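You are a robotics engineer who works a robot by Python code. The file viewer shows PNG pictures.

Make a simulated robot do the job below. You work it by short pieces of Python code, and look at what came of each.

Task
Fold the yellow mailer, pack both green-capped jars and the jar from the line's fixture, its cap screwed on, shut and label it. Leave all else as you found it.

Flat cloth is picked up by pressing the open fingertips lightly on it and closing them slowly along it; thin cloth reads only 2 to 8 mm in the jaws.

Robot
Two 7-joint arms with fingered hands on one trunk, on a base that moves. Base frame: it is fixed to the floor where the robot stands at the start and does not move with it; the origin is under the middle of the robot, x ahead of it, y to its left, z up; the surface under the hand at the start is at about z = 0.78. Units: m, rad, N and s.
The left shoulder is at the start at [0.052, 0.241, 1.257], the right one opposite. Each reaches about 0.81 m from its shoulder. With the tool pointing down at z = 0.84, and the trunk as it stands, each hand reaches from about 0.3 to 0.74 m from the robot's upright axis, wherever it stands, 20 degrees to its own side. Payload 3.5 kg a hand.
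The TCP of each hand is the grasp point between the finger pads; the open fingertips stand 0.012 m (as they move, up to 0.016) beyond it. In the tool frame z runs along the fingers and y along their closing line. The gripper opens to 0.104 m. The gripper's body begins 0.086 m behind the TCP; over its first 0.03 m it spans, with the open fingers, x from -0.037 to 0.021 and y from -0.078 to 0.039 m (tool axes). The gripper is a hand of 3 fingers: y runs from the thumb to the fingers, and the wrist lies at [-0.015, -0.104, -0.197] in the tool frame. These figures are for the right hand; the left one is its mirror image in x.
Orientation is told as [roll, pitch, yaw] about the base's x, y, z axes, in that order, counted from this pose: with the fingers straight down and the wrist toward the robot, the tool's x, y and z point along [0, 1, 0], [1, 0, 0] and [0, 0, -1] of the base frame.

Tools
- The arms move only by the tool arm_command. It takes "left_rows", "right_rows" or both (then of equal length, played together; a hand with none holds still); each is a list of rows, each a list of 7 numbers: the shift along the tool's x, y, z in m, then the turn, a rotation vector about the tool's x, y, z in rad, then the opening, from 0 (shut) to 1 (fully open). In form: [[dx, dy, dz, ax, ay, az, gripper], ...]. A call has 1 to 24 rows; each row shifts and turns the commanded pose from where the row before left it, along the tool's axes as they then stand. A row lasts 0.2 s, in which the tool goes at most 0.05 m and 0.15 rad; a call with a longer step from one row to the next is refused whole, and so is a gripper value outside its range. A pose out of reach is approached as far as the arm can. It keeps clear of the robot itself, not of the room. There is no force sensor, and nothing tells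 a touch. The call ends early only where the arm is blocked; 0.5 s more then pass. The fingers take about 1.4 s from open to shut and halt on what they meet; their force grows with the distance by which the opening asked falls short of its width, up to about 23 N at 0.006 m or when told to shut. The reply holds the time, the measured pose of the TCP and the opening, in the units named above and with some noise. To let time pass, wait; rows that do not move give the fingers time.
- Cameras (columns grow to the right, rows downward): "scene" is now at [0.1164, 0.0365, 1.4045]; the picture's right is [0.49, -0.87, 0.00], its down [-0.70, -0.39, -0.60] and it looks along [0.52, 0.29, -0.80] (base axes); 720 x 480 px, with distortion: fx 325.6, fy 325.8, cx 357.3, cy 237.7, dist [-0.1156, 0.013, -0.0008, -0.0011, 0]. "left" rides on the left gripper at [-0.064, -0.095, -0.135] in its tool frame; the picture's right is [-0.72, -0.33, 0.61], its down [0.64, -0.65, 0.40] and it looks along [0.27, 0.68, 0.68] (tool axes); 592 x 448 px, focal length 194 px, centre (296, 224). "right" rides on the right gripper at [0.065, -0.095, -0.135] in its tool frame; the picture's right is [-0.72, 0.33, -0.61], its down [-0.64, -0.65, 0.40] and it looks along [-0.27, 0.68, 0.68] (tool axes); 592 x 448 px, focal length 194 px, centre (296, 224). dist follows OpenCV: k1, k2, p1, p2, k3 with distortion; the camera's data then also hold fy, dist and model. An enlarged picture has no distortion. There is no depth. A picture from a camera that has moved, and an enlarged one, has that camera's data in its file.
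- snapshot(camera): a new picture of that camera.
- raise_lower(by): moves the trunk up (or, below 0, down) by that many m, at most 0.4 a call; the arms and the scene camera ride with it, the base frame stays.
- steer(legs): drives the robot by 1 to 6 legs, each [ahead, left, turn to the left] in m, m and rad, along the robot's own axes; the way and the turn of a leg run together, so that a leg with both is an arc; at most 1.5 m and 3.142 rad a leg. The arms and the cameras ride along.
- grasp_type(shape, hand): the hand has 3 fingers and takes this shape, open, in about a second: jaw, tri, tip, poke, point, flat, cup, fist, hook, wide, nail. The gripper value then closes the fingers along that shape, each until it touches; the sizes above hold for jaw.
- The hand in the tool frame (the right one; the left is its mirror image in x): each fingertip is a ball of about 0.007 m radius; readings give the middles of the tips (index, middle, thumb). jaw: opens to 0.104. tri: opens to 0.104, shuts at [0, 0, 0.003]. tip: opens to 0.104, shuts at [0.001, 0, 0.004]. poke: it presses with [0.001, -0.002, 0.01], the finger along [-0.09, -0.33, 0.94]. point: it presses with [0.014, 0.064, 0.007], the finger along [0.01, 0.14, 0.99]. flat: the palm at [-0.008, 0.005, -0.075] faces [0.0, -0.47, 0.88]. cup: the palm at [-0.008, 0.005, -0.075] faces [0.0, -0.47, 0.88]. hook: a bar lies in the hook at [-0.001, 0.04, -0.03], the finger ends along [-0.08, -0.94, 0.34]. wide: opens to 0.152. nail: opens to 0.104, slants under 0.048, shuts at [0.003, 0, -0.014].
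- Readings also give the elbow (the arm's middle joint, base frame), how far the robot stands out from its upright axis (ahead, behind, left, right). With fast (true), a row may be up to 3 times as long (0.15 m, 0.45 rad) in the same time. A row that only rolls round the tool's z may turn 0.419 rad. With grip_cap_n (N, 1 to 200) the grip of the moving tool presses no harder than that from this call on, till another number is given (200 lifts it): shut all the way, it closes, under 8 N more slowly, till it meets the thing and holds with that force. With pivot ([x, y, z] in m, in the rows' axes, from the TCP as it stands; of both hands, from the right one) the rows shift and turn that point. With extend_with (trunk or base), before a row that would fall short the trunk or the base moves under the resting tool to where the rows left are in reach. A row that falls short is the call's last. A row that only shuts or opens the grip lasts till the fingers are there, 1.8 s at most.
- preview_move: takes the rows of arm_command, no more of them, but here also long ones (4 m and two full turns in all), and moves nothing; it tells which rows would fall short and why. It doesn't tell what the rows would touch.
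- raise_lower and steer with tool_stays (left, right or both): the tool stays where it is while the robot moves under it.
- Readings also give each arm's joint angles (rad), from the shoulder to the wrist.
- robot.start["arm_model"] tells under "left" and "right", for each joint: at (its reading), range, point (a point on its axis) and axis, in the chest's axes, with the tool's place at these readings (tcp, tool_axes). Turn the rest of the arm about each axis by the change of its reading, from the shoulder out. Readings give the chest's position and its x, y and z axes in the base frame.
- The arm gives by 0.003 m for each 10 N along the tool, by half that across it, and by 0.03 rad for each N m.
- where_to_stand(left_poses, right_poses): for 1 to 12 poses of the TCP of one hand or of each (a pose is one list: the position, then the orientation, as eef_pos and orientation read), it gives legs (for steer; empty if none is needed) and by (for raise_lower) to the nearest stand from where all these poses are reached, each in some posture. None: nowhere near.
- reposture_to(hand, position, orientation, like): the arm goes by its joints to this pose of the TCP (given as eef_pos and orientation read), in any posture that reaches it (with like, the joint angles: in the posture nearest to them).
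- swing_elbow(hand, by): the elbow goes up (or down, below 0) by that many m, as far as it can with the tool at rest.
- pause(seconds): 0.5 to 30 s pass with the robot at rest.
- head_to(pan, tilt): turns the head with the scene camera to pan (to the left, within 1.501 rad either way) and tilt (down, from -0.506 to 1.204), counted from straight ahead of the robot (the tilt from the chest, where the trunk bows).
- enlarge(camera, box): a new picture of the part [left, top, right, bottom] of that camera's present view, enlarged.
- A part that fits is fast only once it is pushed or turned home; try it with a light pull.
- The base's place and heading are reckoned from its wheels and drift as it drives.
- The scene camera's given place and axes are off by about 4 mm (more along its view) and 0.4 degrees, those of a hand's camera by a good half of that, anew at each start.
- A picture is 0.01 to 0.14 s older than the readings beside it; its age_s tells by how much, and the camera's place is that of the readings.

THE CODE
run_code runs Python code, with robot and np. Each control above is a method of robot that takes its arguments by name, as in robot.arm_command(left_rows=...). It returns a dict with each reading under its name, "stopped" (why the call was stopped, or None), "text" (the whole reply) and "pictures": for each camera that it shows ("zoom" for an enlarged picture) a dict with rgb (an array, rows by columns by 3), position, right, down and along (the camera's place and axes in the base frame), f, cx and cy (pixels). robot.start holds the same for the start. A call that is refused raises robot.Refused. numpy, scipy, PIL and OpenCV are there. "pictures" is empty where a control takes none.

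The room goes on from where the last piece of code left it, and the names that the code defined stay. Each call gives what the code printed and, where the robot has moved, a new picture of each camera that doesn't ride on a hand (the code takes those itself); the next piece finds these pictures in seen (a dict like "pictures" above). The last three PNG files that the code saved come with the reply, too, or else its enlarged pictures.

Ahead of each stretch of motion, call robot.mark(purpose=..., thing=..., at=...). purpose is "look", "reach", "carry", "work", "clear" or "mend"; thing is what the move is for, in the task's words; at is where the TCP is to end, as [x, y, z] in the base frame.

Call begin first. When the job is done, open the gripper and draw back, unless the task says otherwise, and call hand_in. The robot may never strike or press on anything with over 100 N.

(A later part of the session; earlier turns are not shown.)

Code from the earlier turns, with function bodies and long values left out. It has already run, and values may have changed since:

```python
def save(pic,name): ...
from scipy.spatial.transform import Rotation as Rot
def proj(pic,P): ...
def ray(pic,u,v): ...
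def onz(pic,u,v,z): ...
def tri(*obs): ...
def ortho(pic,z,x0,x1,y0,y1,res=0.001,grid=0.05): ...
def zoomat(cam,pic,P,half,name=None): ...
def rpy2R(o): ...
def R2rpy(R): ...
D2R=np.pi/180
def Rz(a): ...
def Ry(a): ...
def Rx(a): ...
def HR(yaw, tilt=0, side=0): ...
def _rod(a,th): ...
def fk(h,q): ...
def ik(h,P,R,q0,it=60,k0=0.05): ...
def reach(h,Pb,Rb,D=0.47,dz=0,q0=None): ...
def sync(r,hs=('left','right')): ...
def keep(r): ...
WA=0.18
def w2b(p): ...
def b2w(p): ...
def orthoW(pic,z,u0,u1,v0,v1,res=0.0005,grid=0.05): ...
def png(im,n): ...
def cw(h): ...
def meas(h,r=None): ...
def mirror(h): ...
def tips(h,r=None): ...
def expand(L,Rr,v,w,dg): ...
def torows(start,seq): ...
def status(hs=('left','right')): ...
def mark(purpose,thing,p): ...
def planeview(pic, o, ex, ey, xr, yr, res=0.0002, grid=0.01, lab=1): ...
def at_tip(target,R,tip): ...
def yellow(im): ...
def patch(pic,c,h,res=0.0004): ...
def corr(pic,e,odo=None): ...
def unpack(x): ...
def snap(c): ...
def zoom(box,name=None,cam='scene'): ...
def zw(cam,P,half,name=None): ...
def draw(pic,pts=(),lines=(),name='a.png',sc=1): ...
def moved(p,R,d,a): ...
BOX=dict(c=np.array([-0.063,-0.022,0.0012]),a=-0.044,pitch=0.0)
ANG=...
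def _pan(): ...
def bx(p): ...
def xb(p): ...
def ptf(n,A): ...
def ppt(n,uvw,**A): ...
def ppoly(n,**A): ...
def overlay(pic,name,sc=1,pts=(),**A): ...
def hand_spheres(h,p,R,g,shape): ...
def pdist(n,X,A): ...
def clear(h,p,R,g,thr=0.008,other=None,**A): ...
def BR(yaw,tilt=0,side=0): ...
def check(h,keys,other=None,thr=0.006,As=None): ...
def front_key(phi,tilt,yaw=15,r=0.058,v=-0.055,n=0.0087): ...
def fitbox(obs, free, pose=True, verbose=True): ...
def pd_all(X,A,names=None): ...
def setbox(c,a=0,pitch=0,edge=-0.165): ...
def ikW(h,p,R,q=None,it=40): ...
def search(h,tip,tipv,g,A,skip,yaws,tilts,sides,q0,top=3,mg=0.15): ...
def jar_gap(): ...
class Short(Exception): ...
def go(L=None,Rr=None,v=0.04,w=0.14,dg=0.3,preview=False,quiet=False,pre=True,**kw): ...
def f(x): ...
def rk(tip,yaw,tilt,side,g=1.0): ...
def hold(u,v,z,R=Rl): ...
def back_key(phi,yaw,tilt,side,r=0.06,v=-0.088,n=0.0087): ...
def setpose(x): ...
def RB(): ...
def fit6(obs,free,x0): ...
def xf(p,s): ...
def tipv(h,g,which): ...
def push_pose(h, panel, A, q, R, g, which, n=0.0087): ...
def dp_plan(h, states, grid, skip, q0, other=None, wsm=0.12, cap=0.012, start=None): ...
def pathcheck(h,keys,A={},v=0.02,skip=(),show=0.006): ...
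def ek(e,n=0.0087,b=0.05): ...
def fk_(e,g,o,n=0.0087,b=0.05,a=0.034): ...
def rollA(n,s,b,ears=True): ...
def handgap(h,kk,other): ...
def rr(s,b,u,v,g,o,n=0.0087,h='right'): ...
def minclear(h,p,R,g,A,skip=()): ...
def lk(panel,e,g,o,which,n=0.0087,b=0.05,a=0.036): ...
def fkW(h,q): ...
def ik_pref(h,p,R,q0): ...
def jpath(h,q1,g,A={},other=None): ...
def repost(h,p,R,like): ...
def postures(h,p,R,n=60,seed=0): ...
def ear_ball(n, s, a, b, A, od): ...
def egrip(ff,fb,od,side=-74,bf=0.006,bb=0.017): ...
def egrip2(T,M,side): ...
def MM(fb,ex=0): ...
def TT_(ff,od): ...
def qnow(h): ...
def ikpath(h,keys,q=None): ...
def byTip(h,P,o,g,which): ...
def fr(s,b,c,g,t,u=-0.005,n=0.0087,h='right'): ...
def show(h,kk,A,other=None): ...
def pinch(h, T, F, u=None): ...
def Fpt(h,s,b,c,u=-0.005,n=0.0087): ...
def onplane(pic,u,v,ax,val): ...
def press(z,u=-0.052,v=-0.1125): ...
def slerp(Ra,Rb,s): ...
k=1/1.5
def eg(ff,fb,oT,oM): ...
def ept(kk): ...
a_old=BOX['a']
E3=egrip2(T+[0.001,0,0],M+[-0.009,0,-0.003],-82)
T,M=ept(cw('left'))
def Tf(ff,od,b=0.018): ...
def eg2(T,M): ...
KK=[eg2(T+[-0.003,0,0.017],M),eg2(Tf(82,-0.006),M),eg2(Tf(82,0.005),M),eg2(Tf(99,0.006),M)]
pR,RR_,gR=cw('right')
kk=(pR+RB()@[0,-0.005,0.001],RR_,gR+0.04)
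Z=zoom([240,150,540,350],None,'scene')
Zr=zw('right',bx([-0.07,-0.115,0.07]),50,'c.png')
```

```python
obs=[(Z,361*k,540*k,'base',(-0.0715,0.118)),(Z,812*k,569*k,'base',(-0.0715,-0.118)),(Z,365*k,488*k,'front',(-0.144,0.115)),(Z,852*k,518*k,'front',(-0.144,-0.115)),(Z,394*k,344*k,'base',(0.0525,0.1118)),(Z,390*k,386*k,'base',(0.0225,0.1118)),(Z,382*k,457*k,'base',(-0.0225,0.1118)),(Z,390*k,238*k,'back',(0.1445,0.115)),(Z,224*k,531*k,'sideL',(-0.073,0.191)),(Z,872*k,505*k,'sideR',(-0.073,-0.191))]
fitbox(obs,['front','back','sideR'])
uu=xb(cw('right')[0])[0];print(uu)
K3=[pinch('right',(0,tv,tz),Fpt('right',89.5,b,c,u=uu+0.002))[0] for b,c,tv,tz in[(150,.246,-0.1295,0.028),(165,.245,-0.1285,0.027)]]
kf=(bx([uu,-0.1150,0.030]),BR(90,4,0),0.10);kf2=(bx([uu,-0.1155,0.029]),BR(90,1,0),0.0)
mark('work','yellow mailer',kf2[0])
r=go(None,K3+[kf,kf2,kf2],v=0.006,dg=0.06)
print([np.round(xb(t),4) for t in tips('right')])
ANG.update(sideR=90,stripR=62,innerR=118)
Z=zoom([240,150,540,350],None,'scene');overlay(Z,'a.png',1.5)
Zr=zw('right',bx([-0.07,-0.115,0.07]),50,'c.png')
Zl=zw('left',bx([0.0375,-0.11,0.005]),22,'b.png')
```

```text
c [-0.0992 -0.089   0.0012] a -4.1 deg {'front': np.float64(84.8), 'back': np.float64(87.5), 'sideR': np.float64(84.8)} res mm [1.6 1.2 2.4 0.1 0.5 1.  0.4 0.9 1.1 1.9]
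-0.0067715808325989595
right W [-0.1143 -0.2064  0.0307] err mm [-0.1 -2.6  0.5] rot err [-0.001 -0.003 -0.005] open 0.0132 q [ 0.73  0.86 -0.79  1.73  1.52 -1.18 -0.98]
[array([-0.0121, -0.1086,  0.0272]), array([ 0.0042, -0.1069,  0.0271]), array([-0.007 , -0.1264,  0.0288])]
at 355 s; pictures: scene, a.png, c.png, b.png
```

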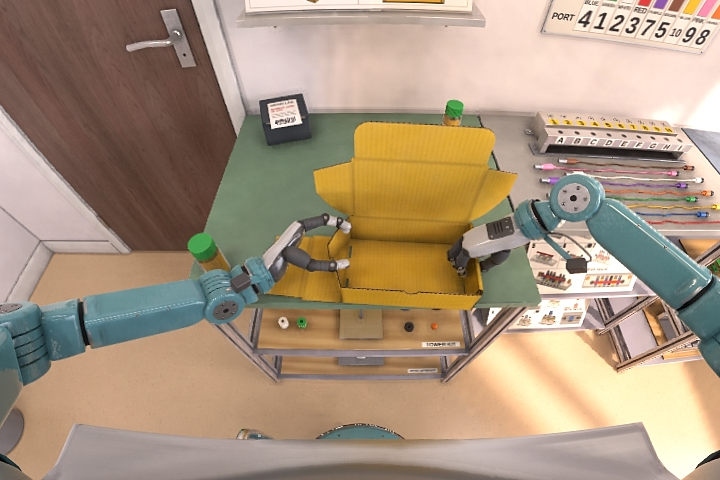

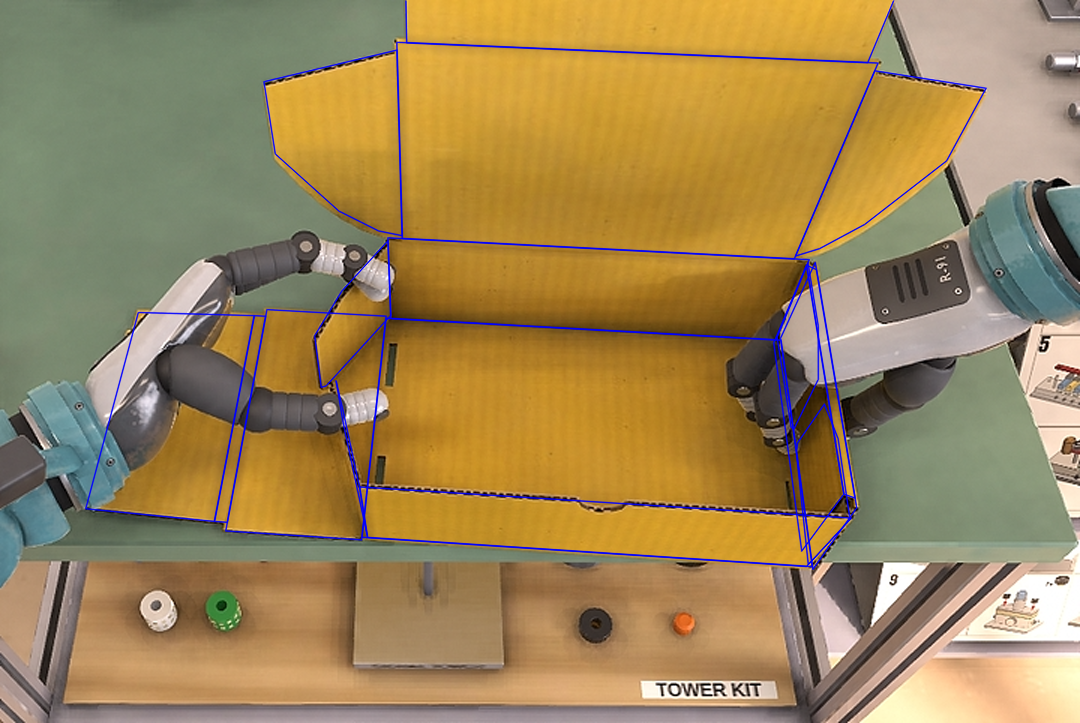

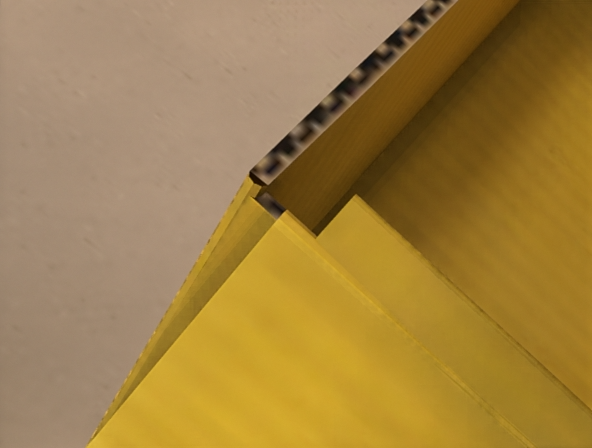

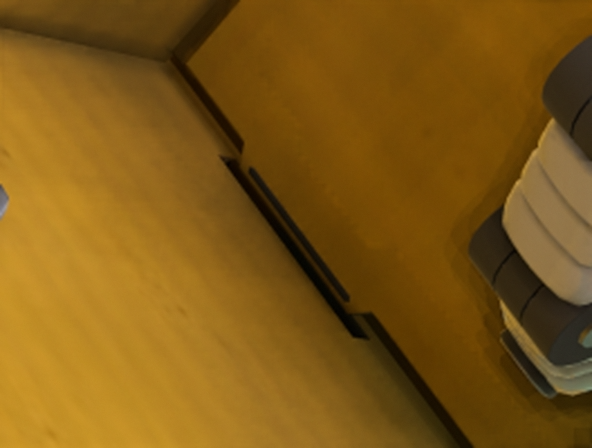

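```python
ANG.update(front=85.5,back=88)
def press2(z,yaw=-15,el=10,u=-0.046,v=-0.1185,g=0.8):
    return byTip('left',bx([u,v,z+0.008]),(yaw,0,-(90-el)),g,'middle')
for yaw in(0,-15,-30,-45):
  for g in(0.5,0.8):
    kk=press2(0.076,yaw,g=g);q,e,m=ikW('left',kk[0],kk[1],qnow('left'),it=60)
    print(yaw,g,np.round(q,2),round(e,4),round(m,2),'gap %.3f'%handgap('left',kk,cw('right')),np.round(kk[0]+kk[1]@[0.015,-0.104,-0.197],3),clear('left',*kk))
```

```text
0 0.5 [ 0.11 -0.06 -0.79  1.7   0.56 -0.35  0.84] 0.0 0.34 gap -0.000 [-0.276  0.004  0.116] ['earFR:middle3.0 2', 'sideR:middle3.0 1', 'stripR:middle2.8 -2', 'innerR:middle2.8 -2']
0 0.8 [ 0.05 -0.06 -0.79  1.74  0.54 -0.36  0.82] 0.0 0.34 gap 0.007 [-0.292  0.005  0.116] ['earFR:middle3.0 2', 'sideR:middle3.0 1', 'stripR:middle2.8 -2', 'innerR:middle2.8 -2']
-15 0.5 [ 0.54  0.19 -1.13  1.6   1.11 -0.23  0.79] 0.0 0.59 gap -0.010 [-0.218  0.029  0.116] ['front:palm2.0 4', 'earFR:middle3.0 2', 'sideR:middle3.0 1', 'stripR:middle2.8 -2', 'innerR:middle2.8 -2']
-15 0.8 [ 0.47  0.2  -1.08  1.66  1.05 -0.27  0.78] 0.0 0.6 gap -0.002 [-0.233  0.034  0.116] ['earFR:middle3.0 2', 'sideR:middle3.0 1', 'stripR:middle2.8 -2', 'innerR:middle2.8 -2']
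-30 0.5 [ 1.22  0.19 -1.9   1.4   0.78  0.34  1.77] 0.0 0.59 gap -0.018 [-0.156  0.037  0.116] ['front:palm3.0 -3', 'earFL:palm3.0 -4', 'earFR:middle3.0 2', 'sideR:middle3.0 1', 'stripR:middle2.5 -2', 'innerR:middle2.5 -2']
-30 0.8 [ 1.19  0.24 -1.88  1.47  0.8   0.31  1.7 ] 0.0 0.64 gap -0.012 [-0.169  0.046  0.116] ['front:palm2.8 -5', 'earFL:palm2.8 -3', 'earFR:middle3.0 2', 'sideR:middle3.0 1', 'stripR:middle2.8 -2', 'innerR:middle2.8 -2']
-45 0.5 [ 1.31  0.05 -2.01  1.07  0.34  0.71  2.29] 0.0 0.45 gap -0.018 [-0.093  0.03   0.116] ['earFL:palm3.0 7', 'earFR:middle3.0 3', 'sideR:middle3.0 1', 'stripR:middle2.5 -1', 'innerR:middle2.5 -1']
-45 0.8 [ 1.31  0.1  -2.01  1.16  0.36  0.68  2.24] 0.0 0.5 gap -0.016 [-0.103  0.041  0.116] ['earFL:palm3.0 1', 'earFR:middle3.0 3', 'sideR:middle3.0 1', 'stripR:middle2.5 -2', 'innerR:middle2.5 -2']
at 355 s; pictures: none, as the robot has not moved
```

```python
def press2(z,yaw=2,el=10,u=-0.049,v=-0.1195,g=0.95):
    return byTip('left',bx([u,v,z+0.008]),(yaw,0,-(90-el)),g,'middle')
pL,RL,gL=cw('left');kP=press2(0.090)
KL=[(pL+[-0.004,0.002,0.028],RL,0.66),(pL+[-0.06,-0.07,0.045],slerp(RL,kP[1],0.7),0.85),(kP[0]+[-0.006,0.04,0.012],kP[1],0.95),kP]
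pathcheck('left',KL[1:]);print([round(handgap('left',k_,cw('right')),3) for k_ in expand(KL,None,0.02,0.14,0.3)['left']][-8:]);ikpath('left',KL)
pR,RR_,gR=cw('right');kR=(pR+RB()@[0,-0.0023,-0.003],RR_,0.0)
mark('reach','yellow mailer',kP[0])
go(KL,[kR,None,None,None],v=[0.02,0.04,0.04,0.02])
Z=zoom([240,150,540,350],None,'scene');overlay(Z,'a.png',1.5)
Zr=zw('right',bx([-0.055,-0.115,0.075]),50,'c.png')
Zl=zw('left',bx([-0.055,-0.115,0.075]),30,'b.png')
```

```text
step 0 [-0.099  0.015  0.08 ] -4 earFL:thumb2.0
  step 1 [-0.109  0.003  0.088] 5 earFL:thumb1.8
min clearance -4 earFL:thumb2.0
[np.float64(0.06), np.float64(0.046), np.float64(0.034), np.float64(0.027), np.float64(0.025), np.float64(0.019), np.float64(0.015), np.float64(0.012)]
[-0.093  0.029  0.101] [ 0.79  0.79 -1.4   1.73  1.09  0.33  1.14] e 0.0000 m 0.78 elbow z 0.22
[-0.149 -0.043  0.118] [ 0.15  0.39 -0.66  1.97  0.99 -0.33  0.76] e 0.0000 m 0.55 elbow z 0.12
[-0.219 -0.161  0.123] [-0.06  0.01 -0.76  1.96  0.43 -0.44  0.91] e 0.0000 m 0.41 elbow z 0.10
[-0.213 -0.201  0.111] [ 0.01 -0.07 -0.82  1.81  0.32 -0.37  1.  ] e 0.0000 m 0.33 elbow z 0.10
left W [-0.2161 -0.1996  0.11  ] err mm [-3.2  1.  -0.7] rot err [-0.002 -0.004 -0.   ] open 0.0972 q [ 0.31  0.14 -1.16  1.82 -0.44 -0.4   2.11]
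right W [-0.1123 -0.2057  0.0309] err mm [2.  0.3 3.7] rot err [ 0.002 -0.006 -0.004] open 0.0106 q [ 0.73  0.86 -0.79  1.73  1.53 -1.18 -0.99]
at 359 s; pictures: scene, a.png, c.png, b.png
```

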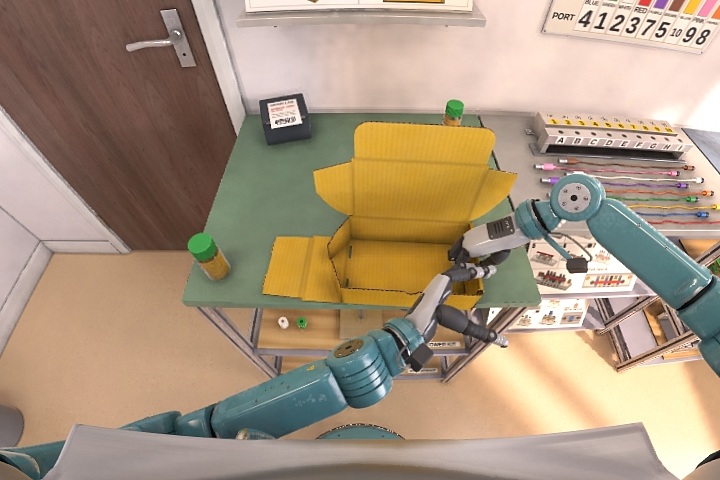

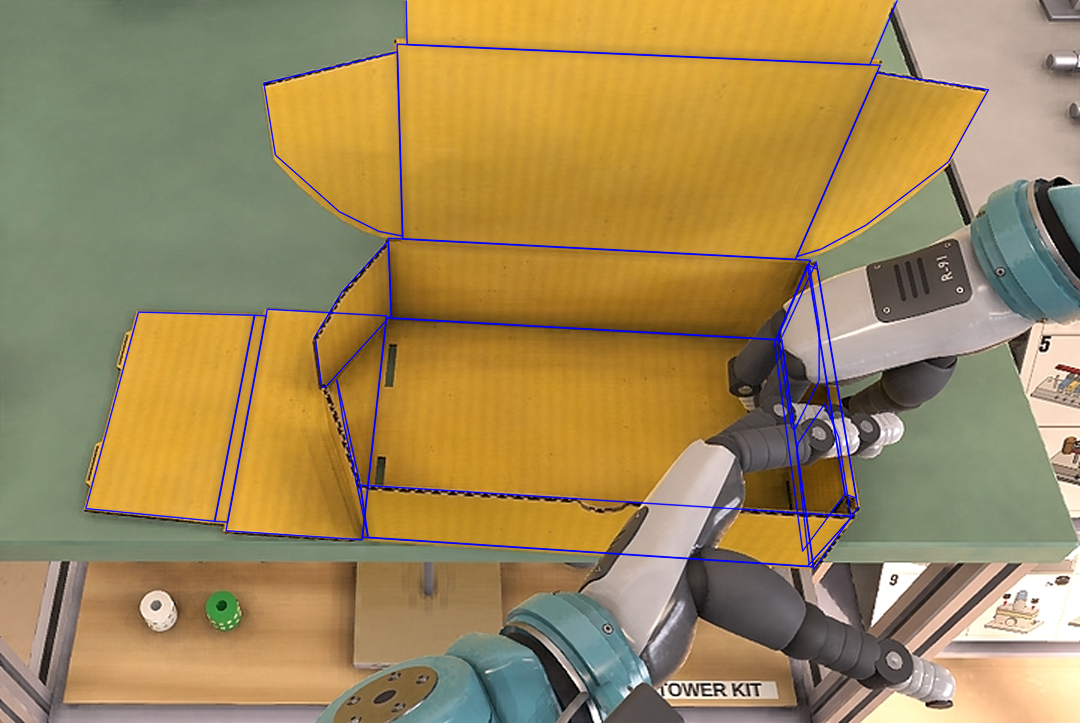

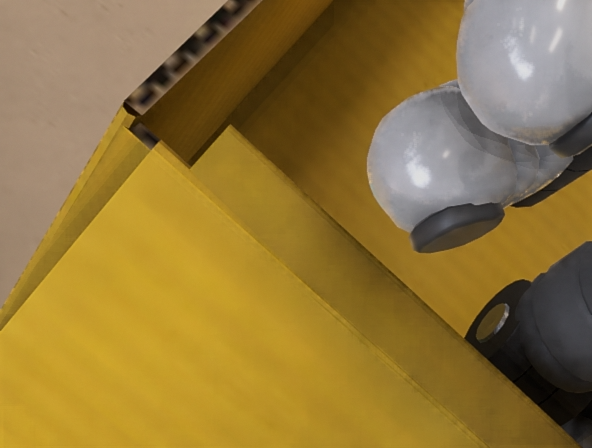

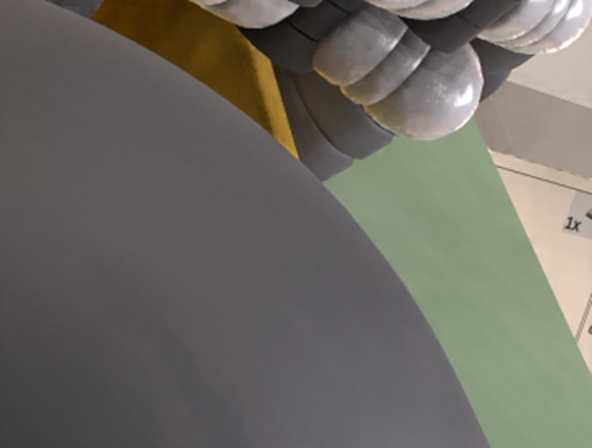

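```python
mark('work','yellow mailer',press2(0.067)[0])
r=go(None,[(None,None,0.0)],grip_cap_n=12)
for z in(0.072,0.068):
    r=go([press2(z,u=-0.047)],None,v=0.007 if z>0.07 else 0.002)
    print(z,np.round(xb(tips('left')[1]),4),r['right_opening'],np.round(xb(meas('right')[0]),4))
    Zr=zw('right',bx([-0.055,-0.115,0.075]),50,'c%d.png'%(z*1000))
Zs=zw('scene',bx([-0.04,-0.11,0.03]),30,'b.png')
```

```text
right W [-0.1137 -0.2061  0.0305] err mm [ 0.6 -0.   3.3] rot err [ 0.002 -0.004 -0.002] open 0.0116 q [ 0.73  0.86 -0.79  1.73  1.53 -1.18 -0.99]
left W [-0.2128 -0.1998  0.0939] err mm [-1.9  0.9  1.2] rot err [-0.003 -0.01  -0.003] open 0.0971 q [ 0.28  0.13 -1.13  1.76 -0.48 -0.32  2.11]
0.072 [-0.0481 -0.1193  0.0831] 0.0097 [-0.0061 -0.1178  0.0297]
left W [-0.2137 -0.1996  0.0922] err mm [-2.8  1.2  3.5] rot err [-0.006 -0.021 -0.005] open 0.0969 q [ 0.27  0.12 -1.12  1.75 -0.49 -0.3   2.11]
0.068 [-0.0488 -0.1191  0.0833] 0.0097 [-0.0061 -0.1178  0.0297]
at 362 s; pictures: scene, c72.png, c68.png, b.png
```

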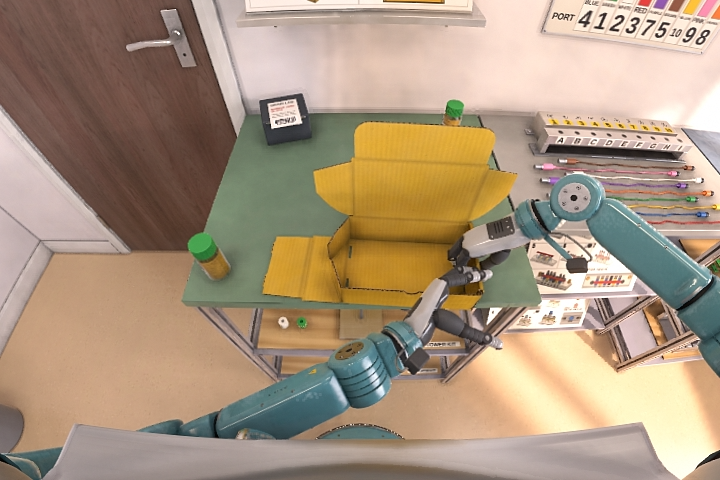

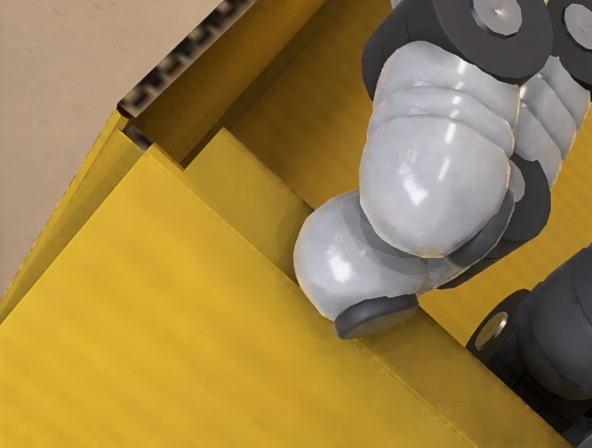

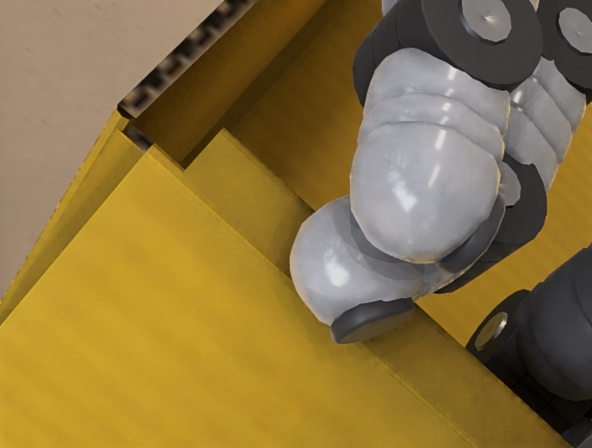

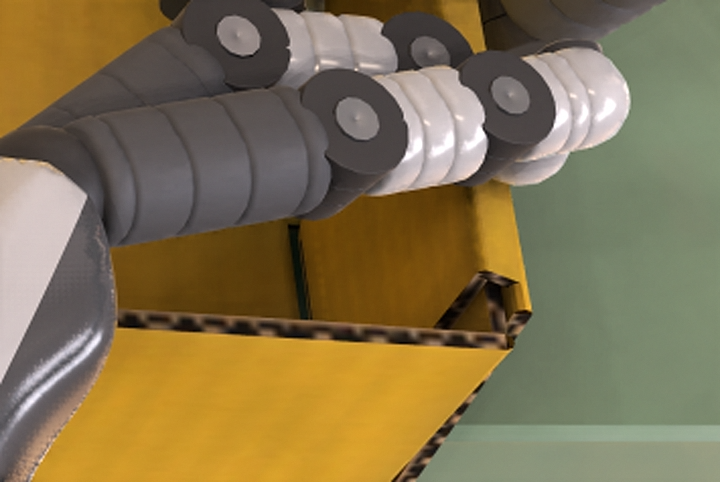

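```python
def strip_px(Zr): return Zr
for z in(0.062,0.056):
    r=go([press2(z,u=-0.046)],None,v=0.002)
    print(z,np.round(xb(tips('left')[1]),4),r['left_fingertips'],r['right_opening'],np.round(xb(meas('right')[0]),4))
    Zr=zw('right',bx([-0.055,-0.115,0.075]),50,'c%d.png'%(z*1000))
    e=meas('left')[0]-cw('left')[0]
    if e[2]>0.009: break
Zs=zw('scene',bx([-0.04,-0.11,0.03]),30,'b.png')
```

```text
left W [-0.2124 -0.2003  0.0884] err mm [-2.5  0.5  5.7] rot err [-0.009 -0.034 -0.001] open 0.098 q [ 0.26  0.11 -1.11  1.73 -0.51 -0.27  2.1 ]
0.062 [-0.0484 -0.1206  0.0793] [[-0.0059, 0.0549, 0.0041], [0.0091, 0.0562, 0.005], [-0.0003, -0.0569, 0.0022]] 0.0097 [-0.0062 -0.1179  0.0296]
left W [-0.212  -0.2006  0.0871] err mm [-2.1  0.3 10.4] rot err [-0.018 -0.05  -0.004] open 0.0969 q [ 0.24  0.11 -1.09  1.71 -0.53 -0.24  2.1 ]
0.056 [-0.0469 -0.1203  0.0788] [[-0.0059, 0.0549, 0.0041], [0.0095, 0.0572, 0.0043], [-0.0003, -0.0569, 0.0022]] 0.0096 [-0.0064 -0.1181  0.0289]
at 364 s; pictures: scene, c62.png, c56.png, b.png
```

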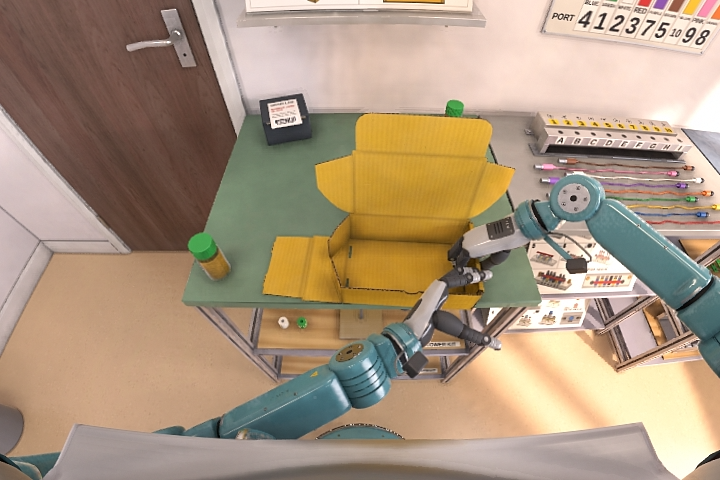

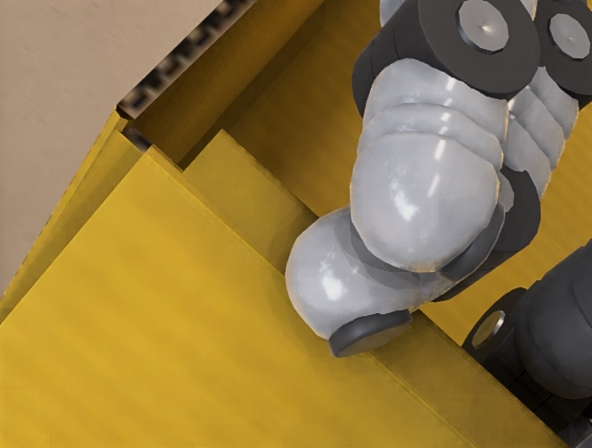

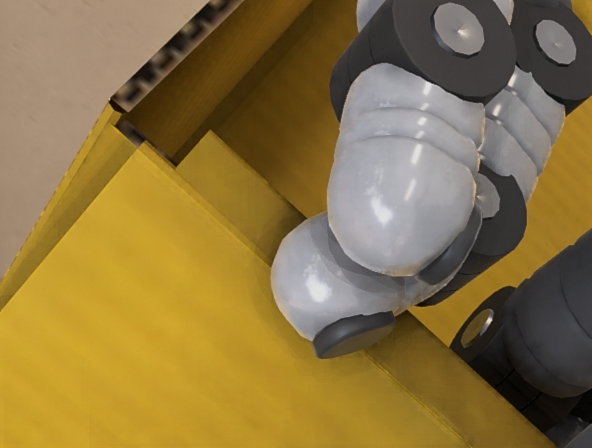

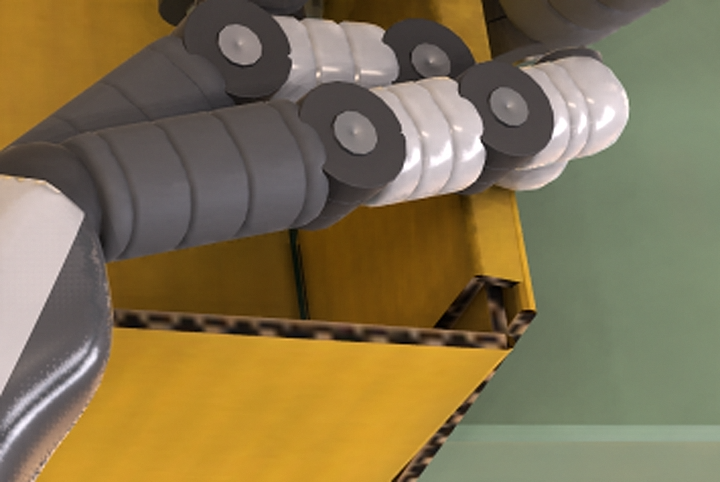

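```python
box_=None
pic=snap('scene');u_,v_=proj(pic,w2b(bx([-0.05,-0.112,0.04])))[0];box_=[u_-22,v_-18,u_+26,v_+14]
Za=zoom(box_,None,'scene');Zra=zw('right',bx([-0.062,-0.115,0.075]),25,None)
mark('clear','yellow mailer',press2(0.084)[0])
r=go([press2(0.084,u=-0.047)],None,v=0.008)
Zb=zoom(box_,None,'scene');Zrb=zw('right',bx([-0.062,-0.115,0.075]),25,None)
png(np.hstack([Za['rgb'],Zb['rgb']]),'a.png');png(np.hstack([Zra['rgb'],Zrb['rgb']]),'b.png')
print(r['right_opening'])
```

```text
left W [-0.2143 -0.2001  0.1046] err mm [-3.4  0.7 -0.1] rot err [-0.001 -0.01  -0.001] open 0.0969 q [ 0.31  0.14 -1.16  1.79 -0.47 -0.37  2.14]
0.0096
at 366 s; pictures: scene, a.png, b.png
```

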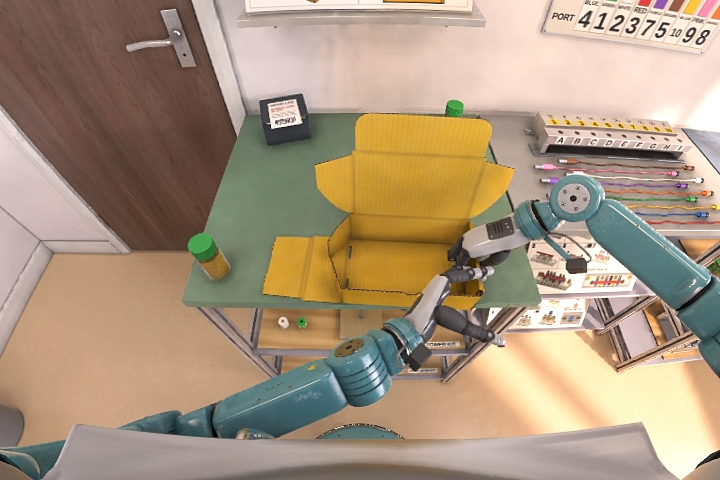

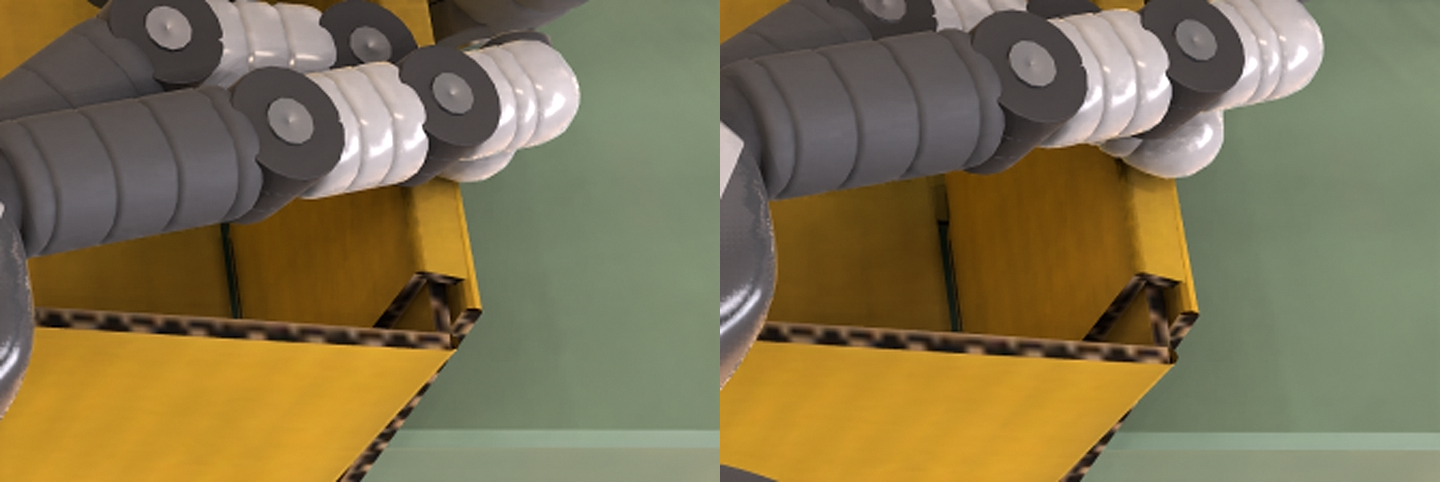

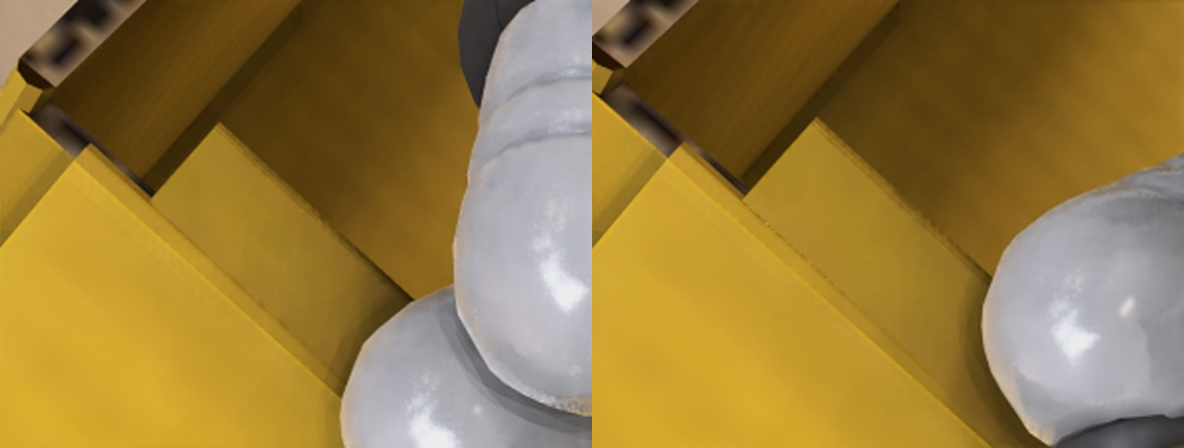

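```python
pm,Rm=meas('right')
mark('clear','yellow mailer',pm)
r=go(None,[(pm+[-0.0005,0,0],cw('right')[1],0.19)],dg=0.2,grip_cap_n=200)
print([np.round(xb(t),4) for t in tips('right')])
Zc=zoom(box_,None,'scene');Zrc=zw('right',bx([-0.062,-0.115,0.075]),25,None)
png(np.hstack([Zb['rgb'],Zc['rgb']]),'a.png');png(np.hstack([Zrb['rgb'],Zrc['rgb']]),'b.png')
```

```text
right W [-0.1141 -0.2062  0.0295] err mm [ 0.2  0.1 -0.6] rot err [-0.004 -0.005 -0.005] open 0.0143 q [ 0.72  0.87 -0.79  1.73  1.53 -1.18 -0.99]
[array([-0.0122, -0.1047,  0.025 ]), array([ 0.0044, -0.1038,  0.0253]), array([-0.0059, -0.1298,  0.0263])]
at 367 s; pictures: scene, a.png, b.png
```

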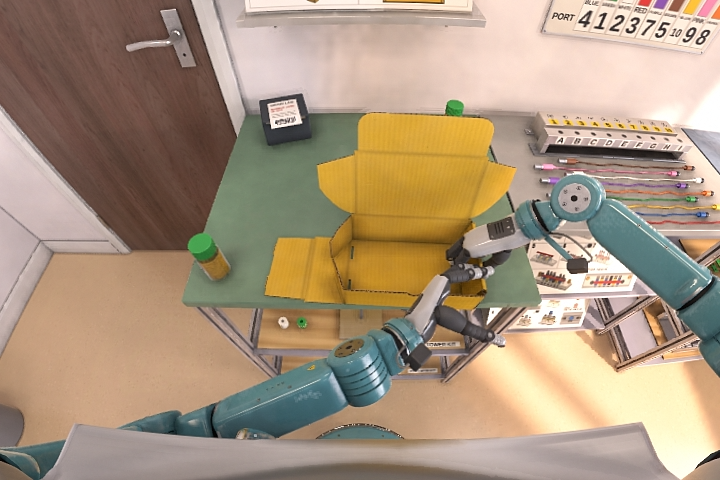

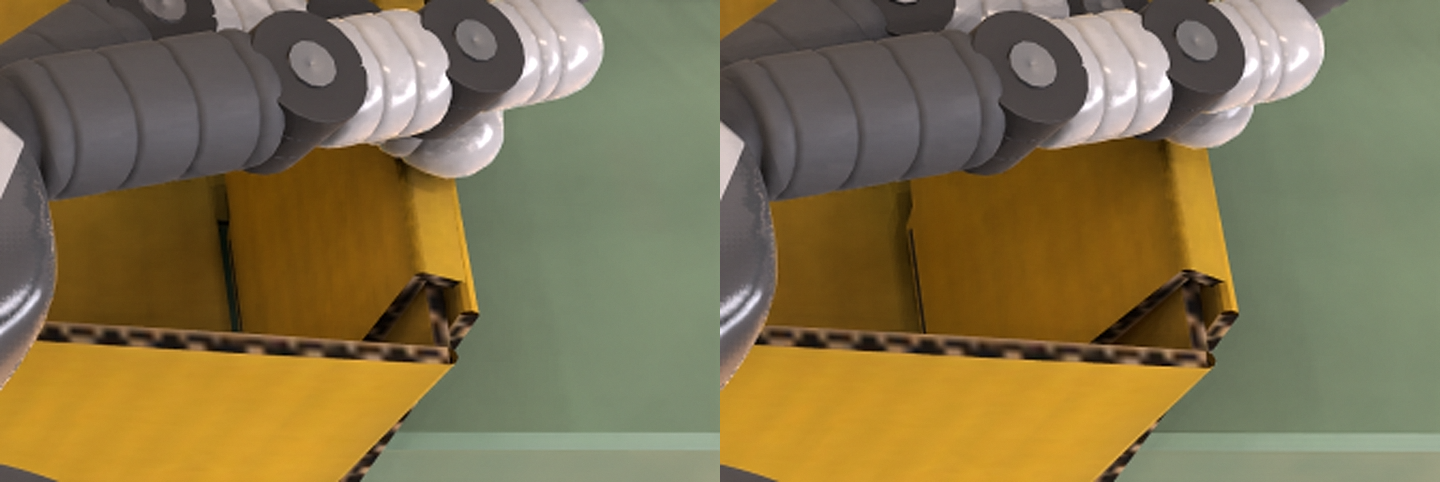

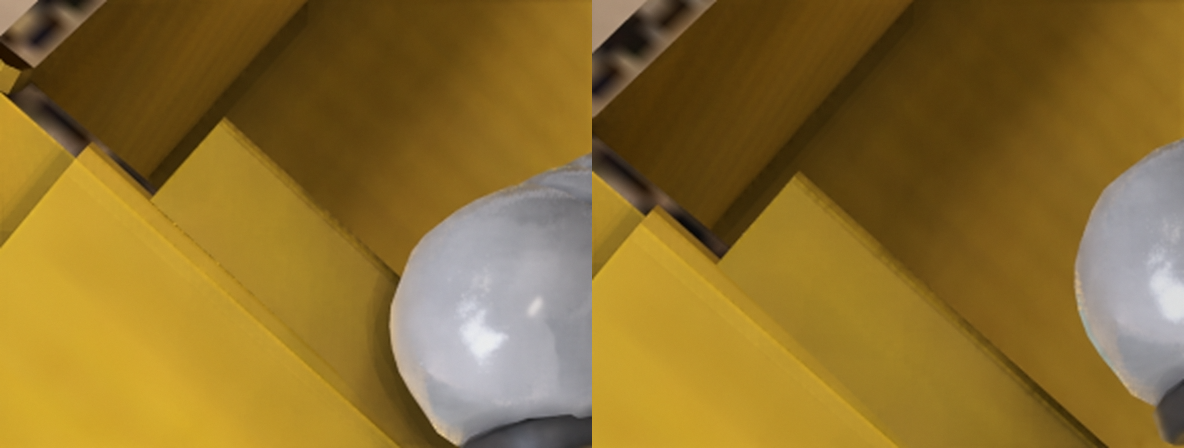

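```python
pm,Rm=meas('right');RR_=cw('right')[1]
mark('mend','yellow mailer',pm)
r=go(None,[(pm,RR_,0.0)],dg=0.2)
r=go(None,[(pm+[0,0,-0.0035],RR_,0.0)],grip_cap_n=10)
print([np.round(xb(t),4) for t in tips('right')]);print(np.round(xb(tips('left')[1]),4))
Zc=zoom(box_,'a.png','scene');Zrc=zw('right',bx([-0.058,-0.115,0.080]),35,'b.png')
```

```text
right W [-0.1136 -0.207   0.0304] err mm [ 0.5 -0.8  0.9] rot err [-0.002 -0.005 -0.005] open 0.0144 q [ 0.72  0.86 -0.79  1.73  1.53 -1.18 -0.99]
right W [-0.1131 -0.2056  0.0288] err mm [0.9 0.6 2.8] rot err [-0.002 -0.005 -0.005] open 0.0137 q [ 0.72  0.86 -0.79  1.72  1.53 -1.18 -0.99]
[array([-0.0116, -0.1049,  0.0246]), array([ 0.0064, -0.1035,  0.0257]), array([-0.0055, -0.123 ,  0.0267])]
[-0.0498 -0.1194  0.0921]
at 369 s; pictures: scene, a.png, b.png
```

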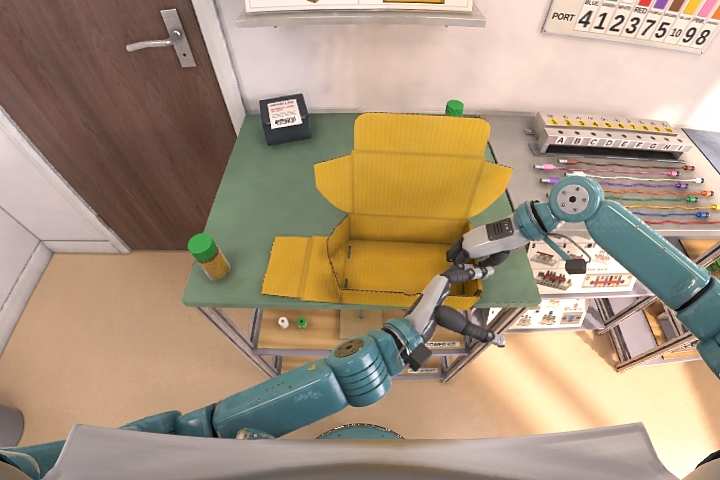

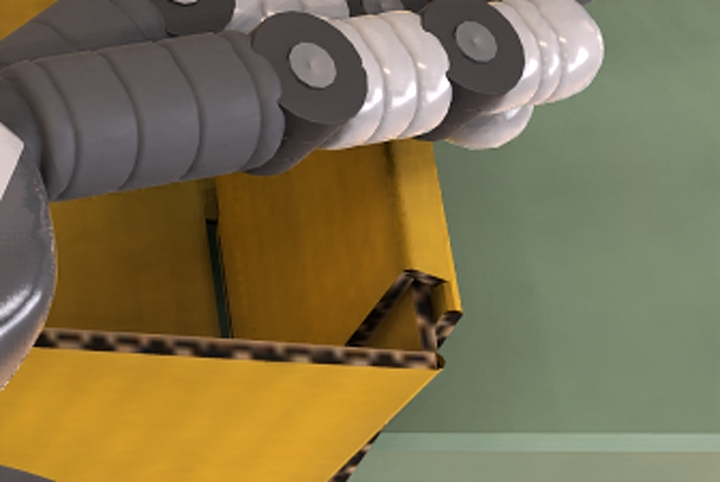

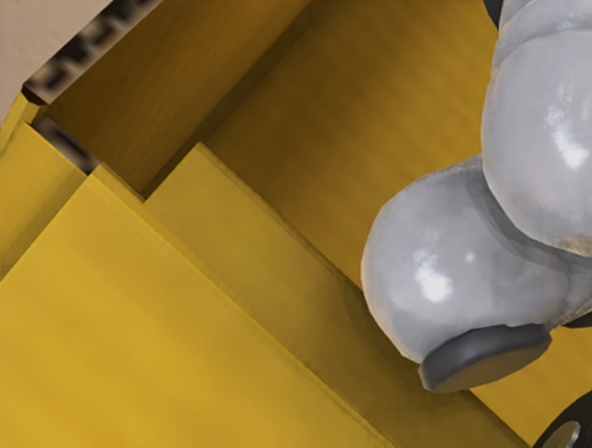

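```python
for nm,a,b_ in[('ridge',(408,271),(203,143)),('stripouter',(446,283),(146,201)),('outer',(460,313),(98,167))]:
    X,res=tri((Zc,*a),(Zrc,*b_));print(nm,np.round(xb(b2w(X)),4),res)
print('ridge line',[np.round(onplane(Zrc,*uv,2,0.077),4) for uv in[(203,143),(362,291),(513,435)]])
Mt=tips('left')[1]
circ=lambda C,r,a,b:np.array([C+r*(np.array(a)*np.cos(t)+np.array(b)*np.sin(t)) for t in np.linspace(0,6.3,30)])
rg=Rz(-WA)@np.array(Zrc['right']);dn=Rz(-WA)@np.array(Zrc['down'])
draw(Zrc,[Mt],[circ(Mt,0.0075,rg,dn)],'b.png')
rg=Rz(-WA)@np.array(Zc['right']);dn=Rz(-WA)@np.array(Zc['down'])
draw(Zc,[Mt],[circ(Mt,0.0075,rg,dn),circ(tips('left')[0],0.0075,rg,dn)],'a.png')
```

```text
ridge [-0.0675 -0.11    0.0751] [0.0006, 0.0006]
stripouter [-0.0676 -0.116   0.0721] [0.0004, 0.0004]
outer [-0.0719 -0.1171  0.0723] [0.0005, 0.0005]
ridge line [array([-0.0669, -0.1118,  0.077 ]), array([-0.0504, -0.1118,  0.077 ]), array([-0.0335, -0.112 ,  0.077 ])]
at 369 s; pictures: b.png, a.png
```

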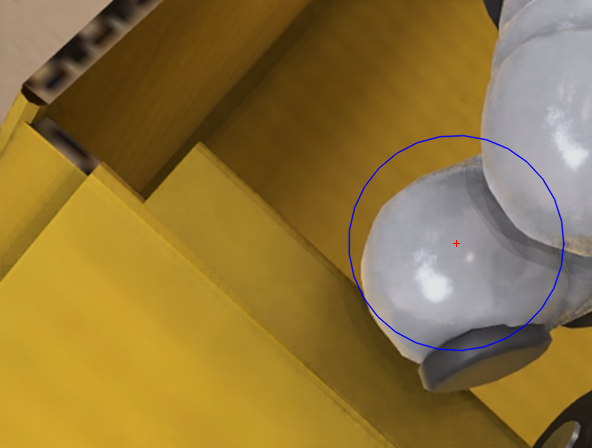

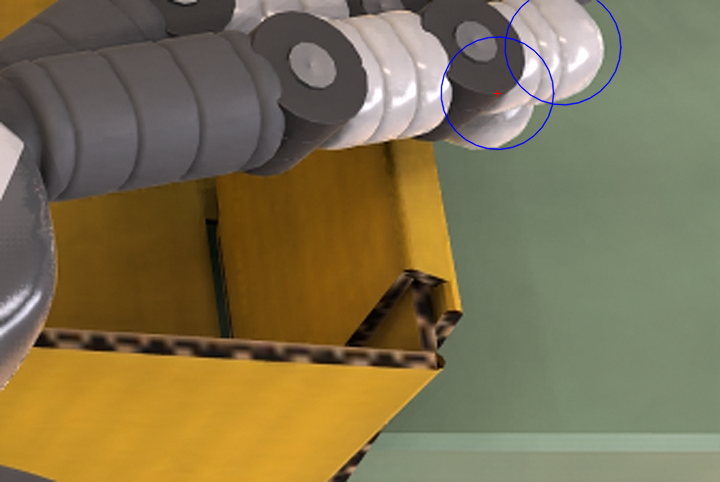

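```python
V0=-0.1122
mark('work','yellow mailer',press2(0.056,v=V0)[0])
r=go([press2(0.079,u=-0.047,v=V0),press2(0.066,u=-0.0465,v=V0)],None,v=[0.01,0.004])
t=xb(tips('left')[1]);print(np.round(t,4),r['right_opening'],np.round(xb(meas('right')[0]),4))
Za=zoom(box_,None,'scene');Zra=zw('right',bx([-0.058,-0.113,0.076]),35,None)
if abs(t[1]-V0)<0.0025:
    r=go([press2(0.057,u=-0.046,v=V0)],None,v=0.002)
    t=xb(tips('left')[1]);print(np.round(t,4),r['right_opening'],np.round(xb(meas('right')[0]),4))
Zb=zoom(box_,None,'scene');Zrb=zw('right',bx([-0.058,-0.113,0.076]),35,None)
png(np.hstack([Za['rgb'],Zb['rgb']]),'a.png');png(np.hstack([Zra['rgb'],Zrb['rgb']]),'b.png')
```

```text
left W [-0.2126 -0.1925  0.0906] err mm [-2.7  1.   3.9] rot err [-0.008 -0.022 -0.001] open 0.0971 q [ 0.27  0.14 -1.12  1.75 -0.51 -0.29  2.14]
[-0.0489 -0.1121  0.0823] 0.0131 [-0.0057 -0.1176  0.0276]
left W [-0.2114 -0.1922  0.0875] err mm [-2.   1.4  9.8] rot err [-0.02  -0.046 -0.004] open 0.0971 q [ 0.24  0.13 -1.09  1.73 -0.54 -0.24  2.13]
[-0.0476 -0.1108  0.0803] 0.0119 [-0.0079 -0.1161  0.0261]
at 372 s; pictures: scene, a.png, b.png
```

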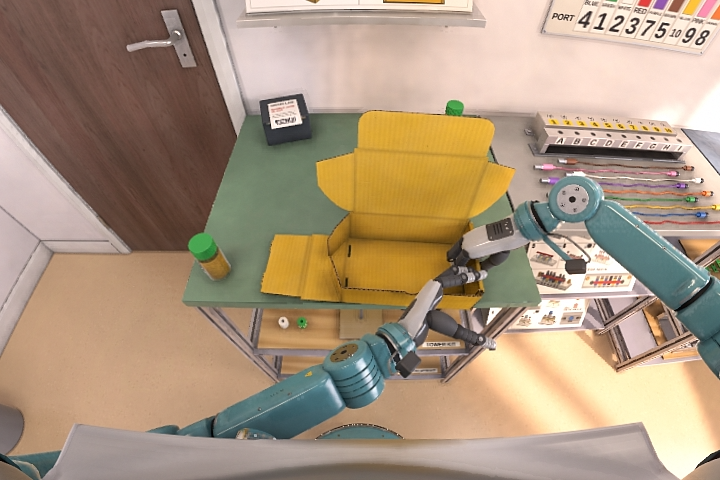

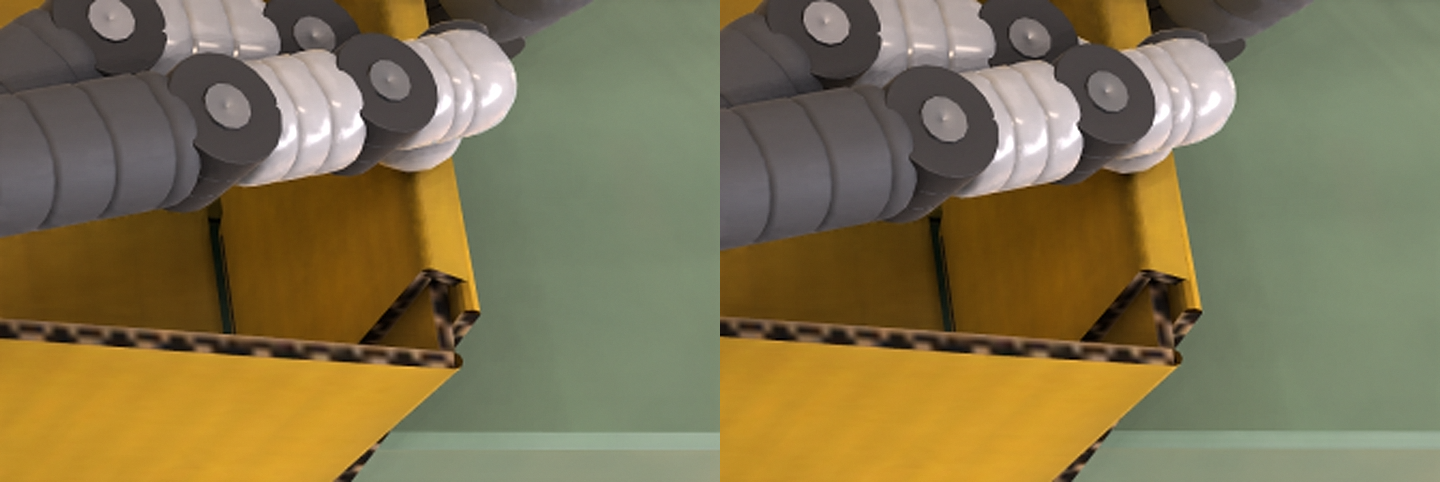

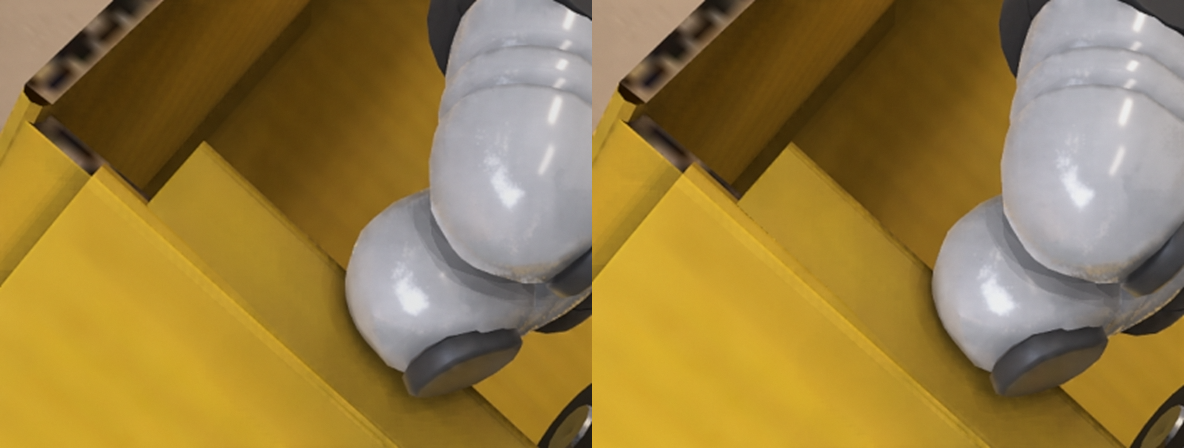

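```python
ANG.update(front=82,back=82.5,lid=2)
mark('mend','yellow mailer',bx([0.036,-0.117,0.034]))
r=go([press2(0.064,u=-0.0465,v=V0-0.001)],None,v=0.005)
pm,Rm=meas('right');c0=xb(pm);print(c0)
K=[(bx([c0[0],c0[1],0.028]),BR(90,0,0),0.2),(bx([0.036,c0[1],0.034]),BR(90,0,-20),0.2)]
for kk in K: show('right',kk,{},cw('left'))
ikpath('right',K+[(bx([0.036,c0[1],0.034]),BR(90,0,-40),0.2)])
r=go(None,K,v=0.012,dg=0.2,grip_cap_n=10)
r=go(None,[(None,None,0.0)],dg=0.2)
print([np.round(xb(t),4) for t in tips('right')])
Z=zoom([240,150,540,350],None,'scene');overlay(Z,'a.png',1.5)
```

```text
left W [-0.2117 -0.1944  0.093 ] err mm [-1.8  0.1  8.3] rot err [-0.014 -0.042  0.   ] open 0.0976 q [ 0.26  0.13 -1.1   1.75 -0.53 -0.27  2.13]
[-0.0078 -0.1162  0.0261]
[-0.115 -0.204  0.029] g 0.20 [array([-0.008, -0.134,  0.026]), array([-0.005, -0.099,  0.024])] ['earFR:index3.0 7', 'earBR:middle3.0 8', 'sideR:thumb3.0 6', 'innerR:middle3.0 4', 'hands:index0.2-index1.5 12']
[-0.072 -0.207  0.035] g 0.20 [array([ 0.037, -0.134,  0.032]), array([ 0.04 , -0.099,  0.031])] ['earBR:index3.0 7', 'sideR:thumb3.0 6', 'innerR:index3.0 4', 'hands:palm0.0-index1.8 29']
[-0.115 -0.204  0.029] [ 0.75  0.86 -0.83  1.73  1.52 -1.18 -0.97] e 0.0000 m 0.79 elbow z 0.24
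[-0.072 -0.207  0.035] [ 0.68  0.91 -0.81  1.83  1.32 -0.92 -1.04] e 0.0000 m 0.68 elbow z 0.24
[-0.072 -0.207  0.035] [ 0.46  0.99 -0.77  2.    0.93 -0.58 -0.98] e 0.0000 m 0.51 elbow z 0.24
right W [-0.0715 -0.2087  0.0344] err mm [ 0.1 -1.2 -0.8] rot err [ 0.002  0.001 -0.003] open 0.02 q [ 0.65  0.9  -0.76  1.84  1.31 -0.94 -1.05]
right W [-0.072  -0.2083  0.0356] err mm [-0.5 -0.8  0.4] rot err [ 0.002  0.001 -0.001] open 0.0102 q [ 0.65  0.9  -0.76  1.84  1.31 -0.94 -1.05]
[array([ 0.0312, -0.1044,  0.0295]), array([ 0.0466, -0.1035,  0.0345]), array([ 0.0366, -0.1246,  0.0321])]
at 377 s; pictures: scene, a.png
```

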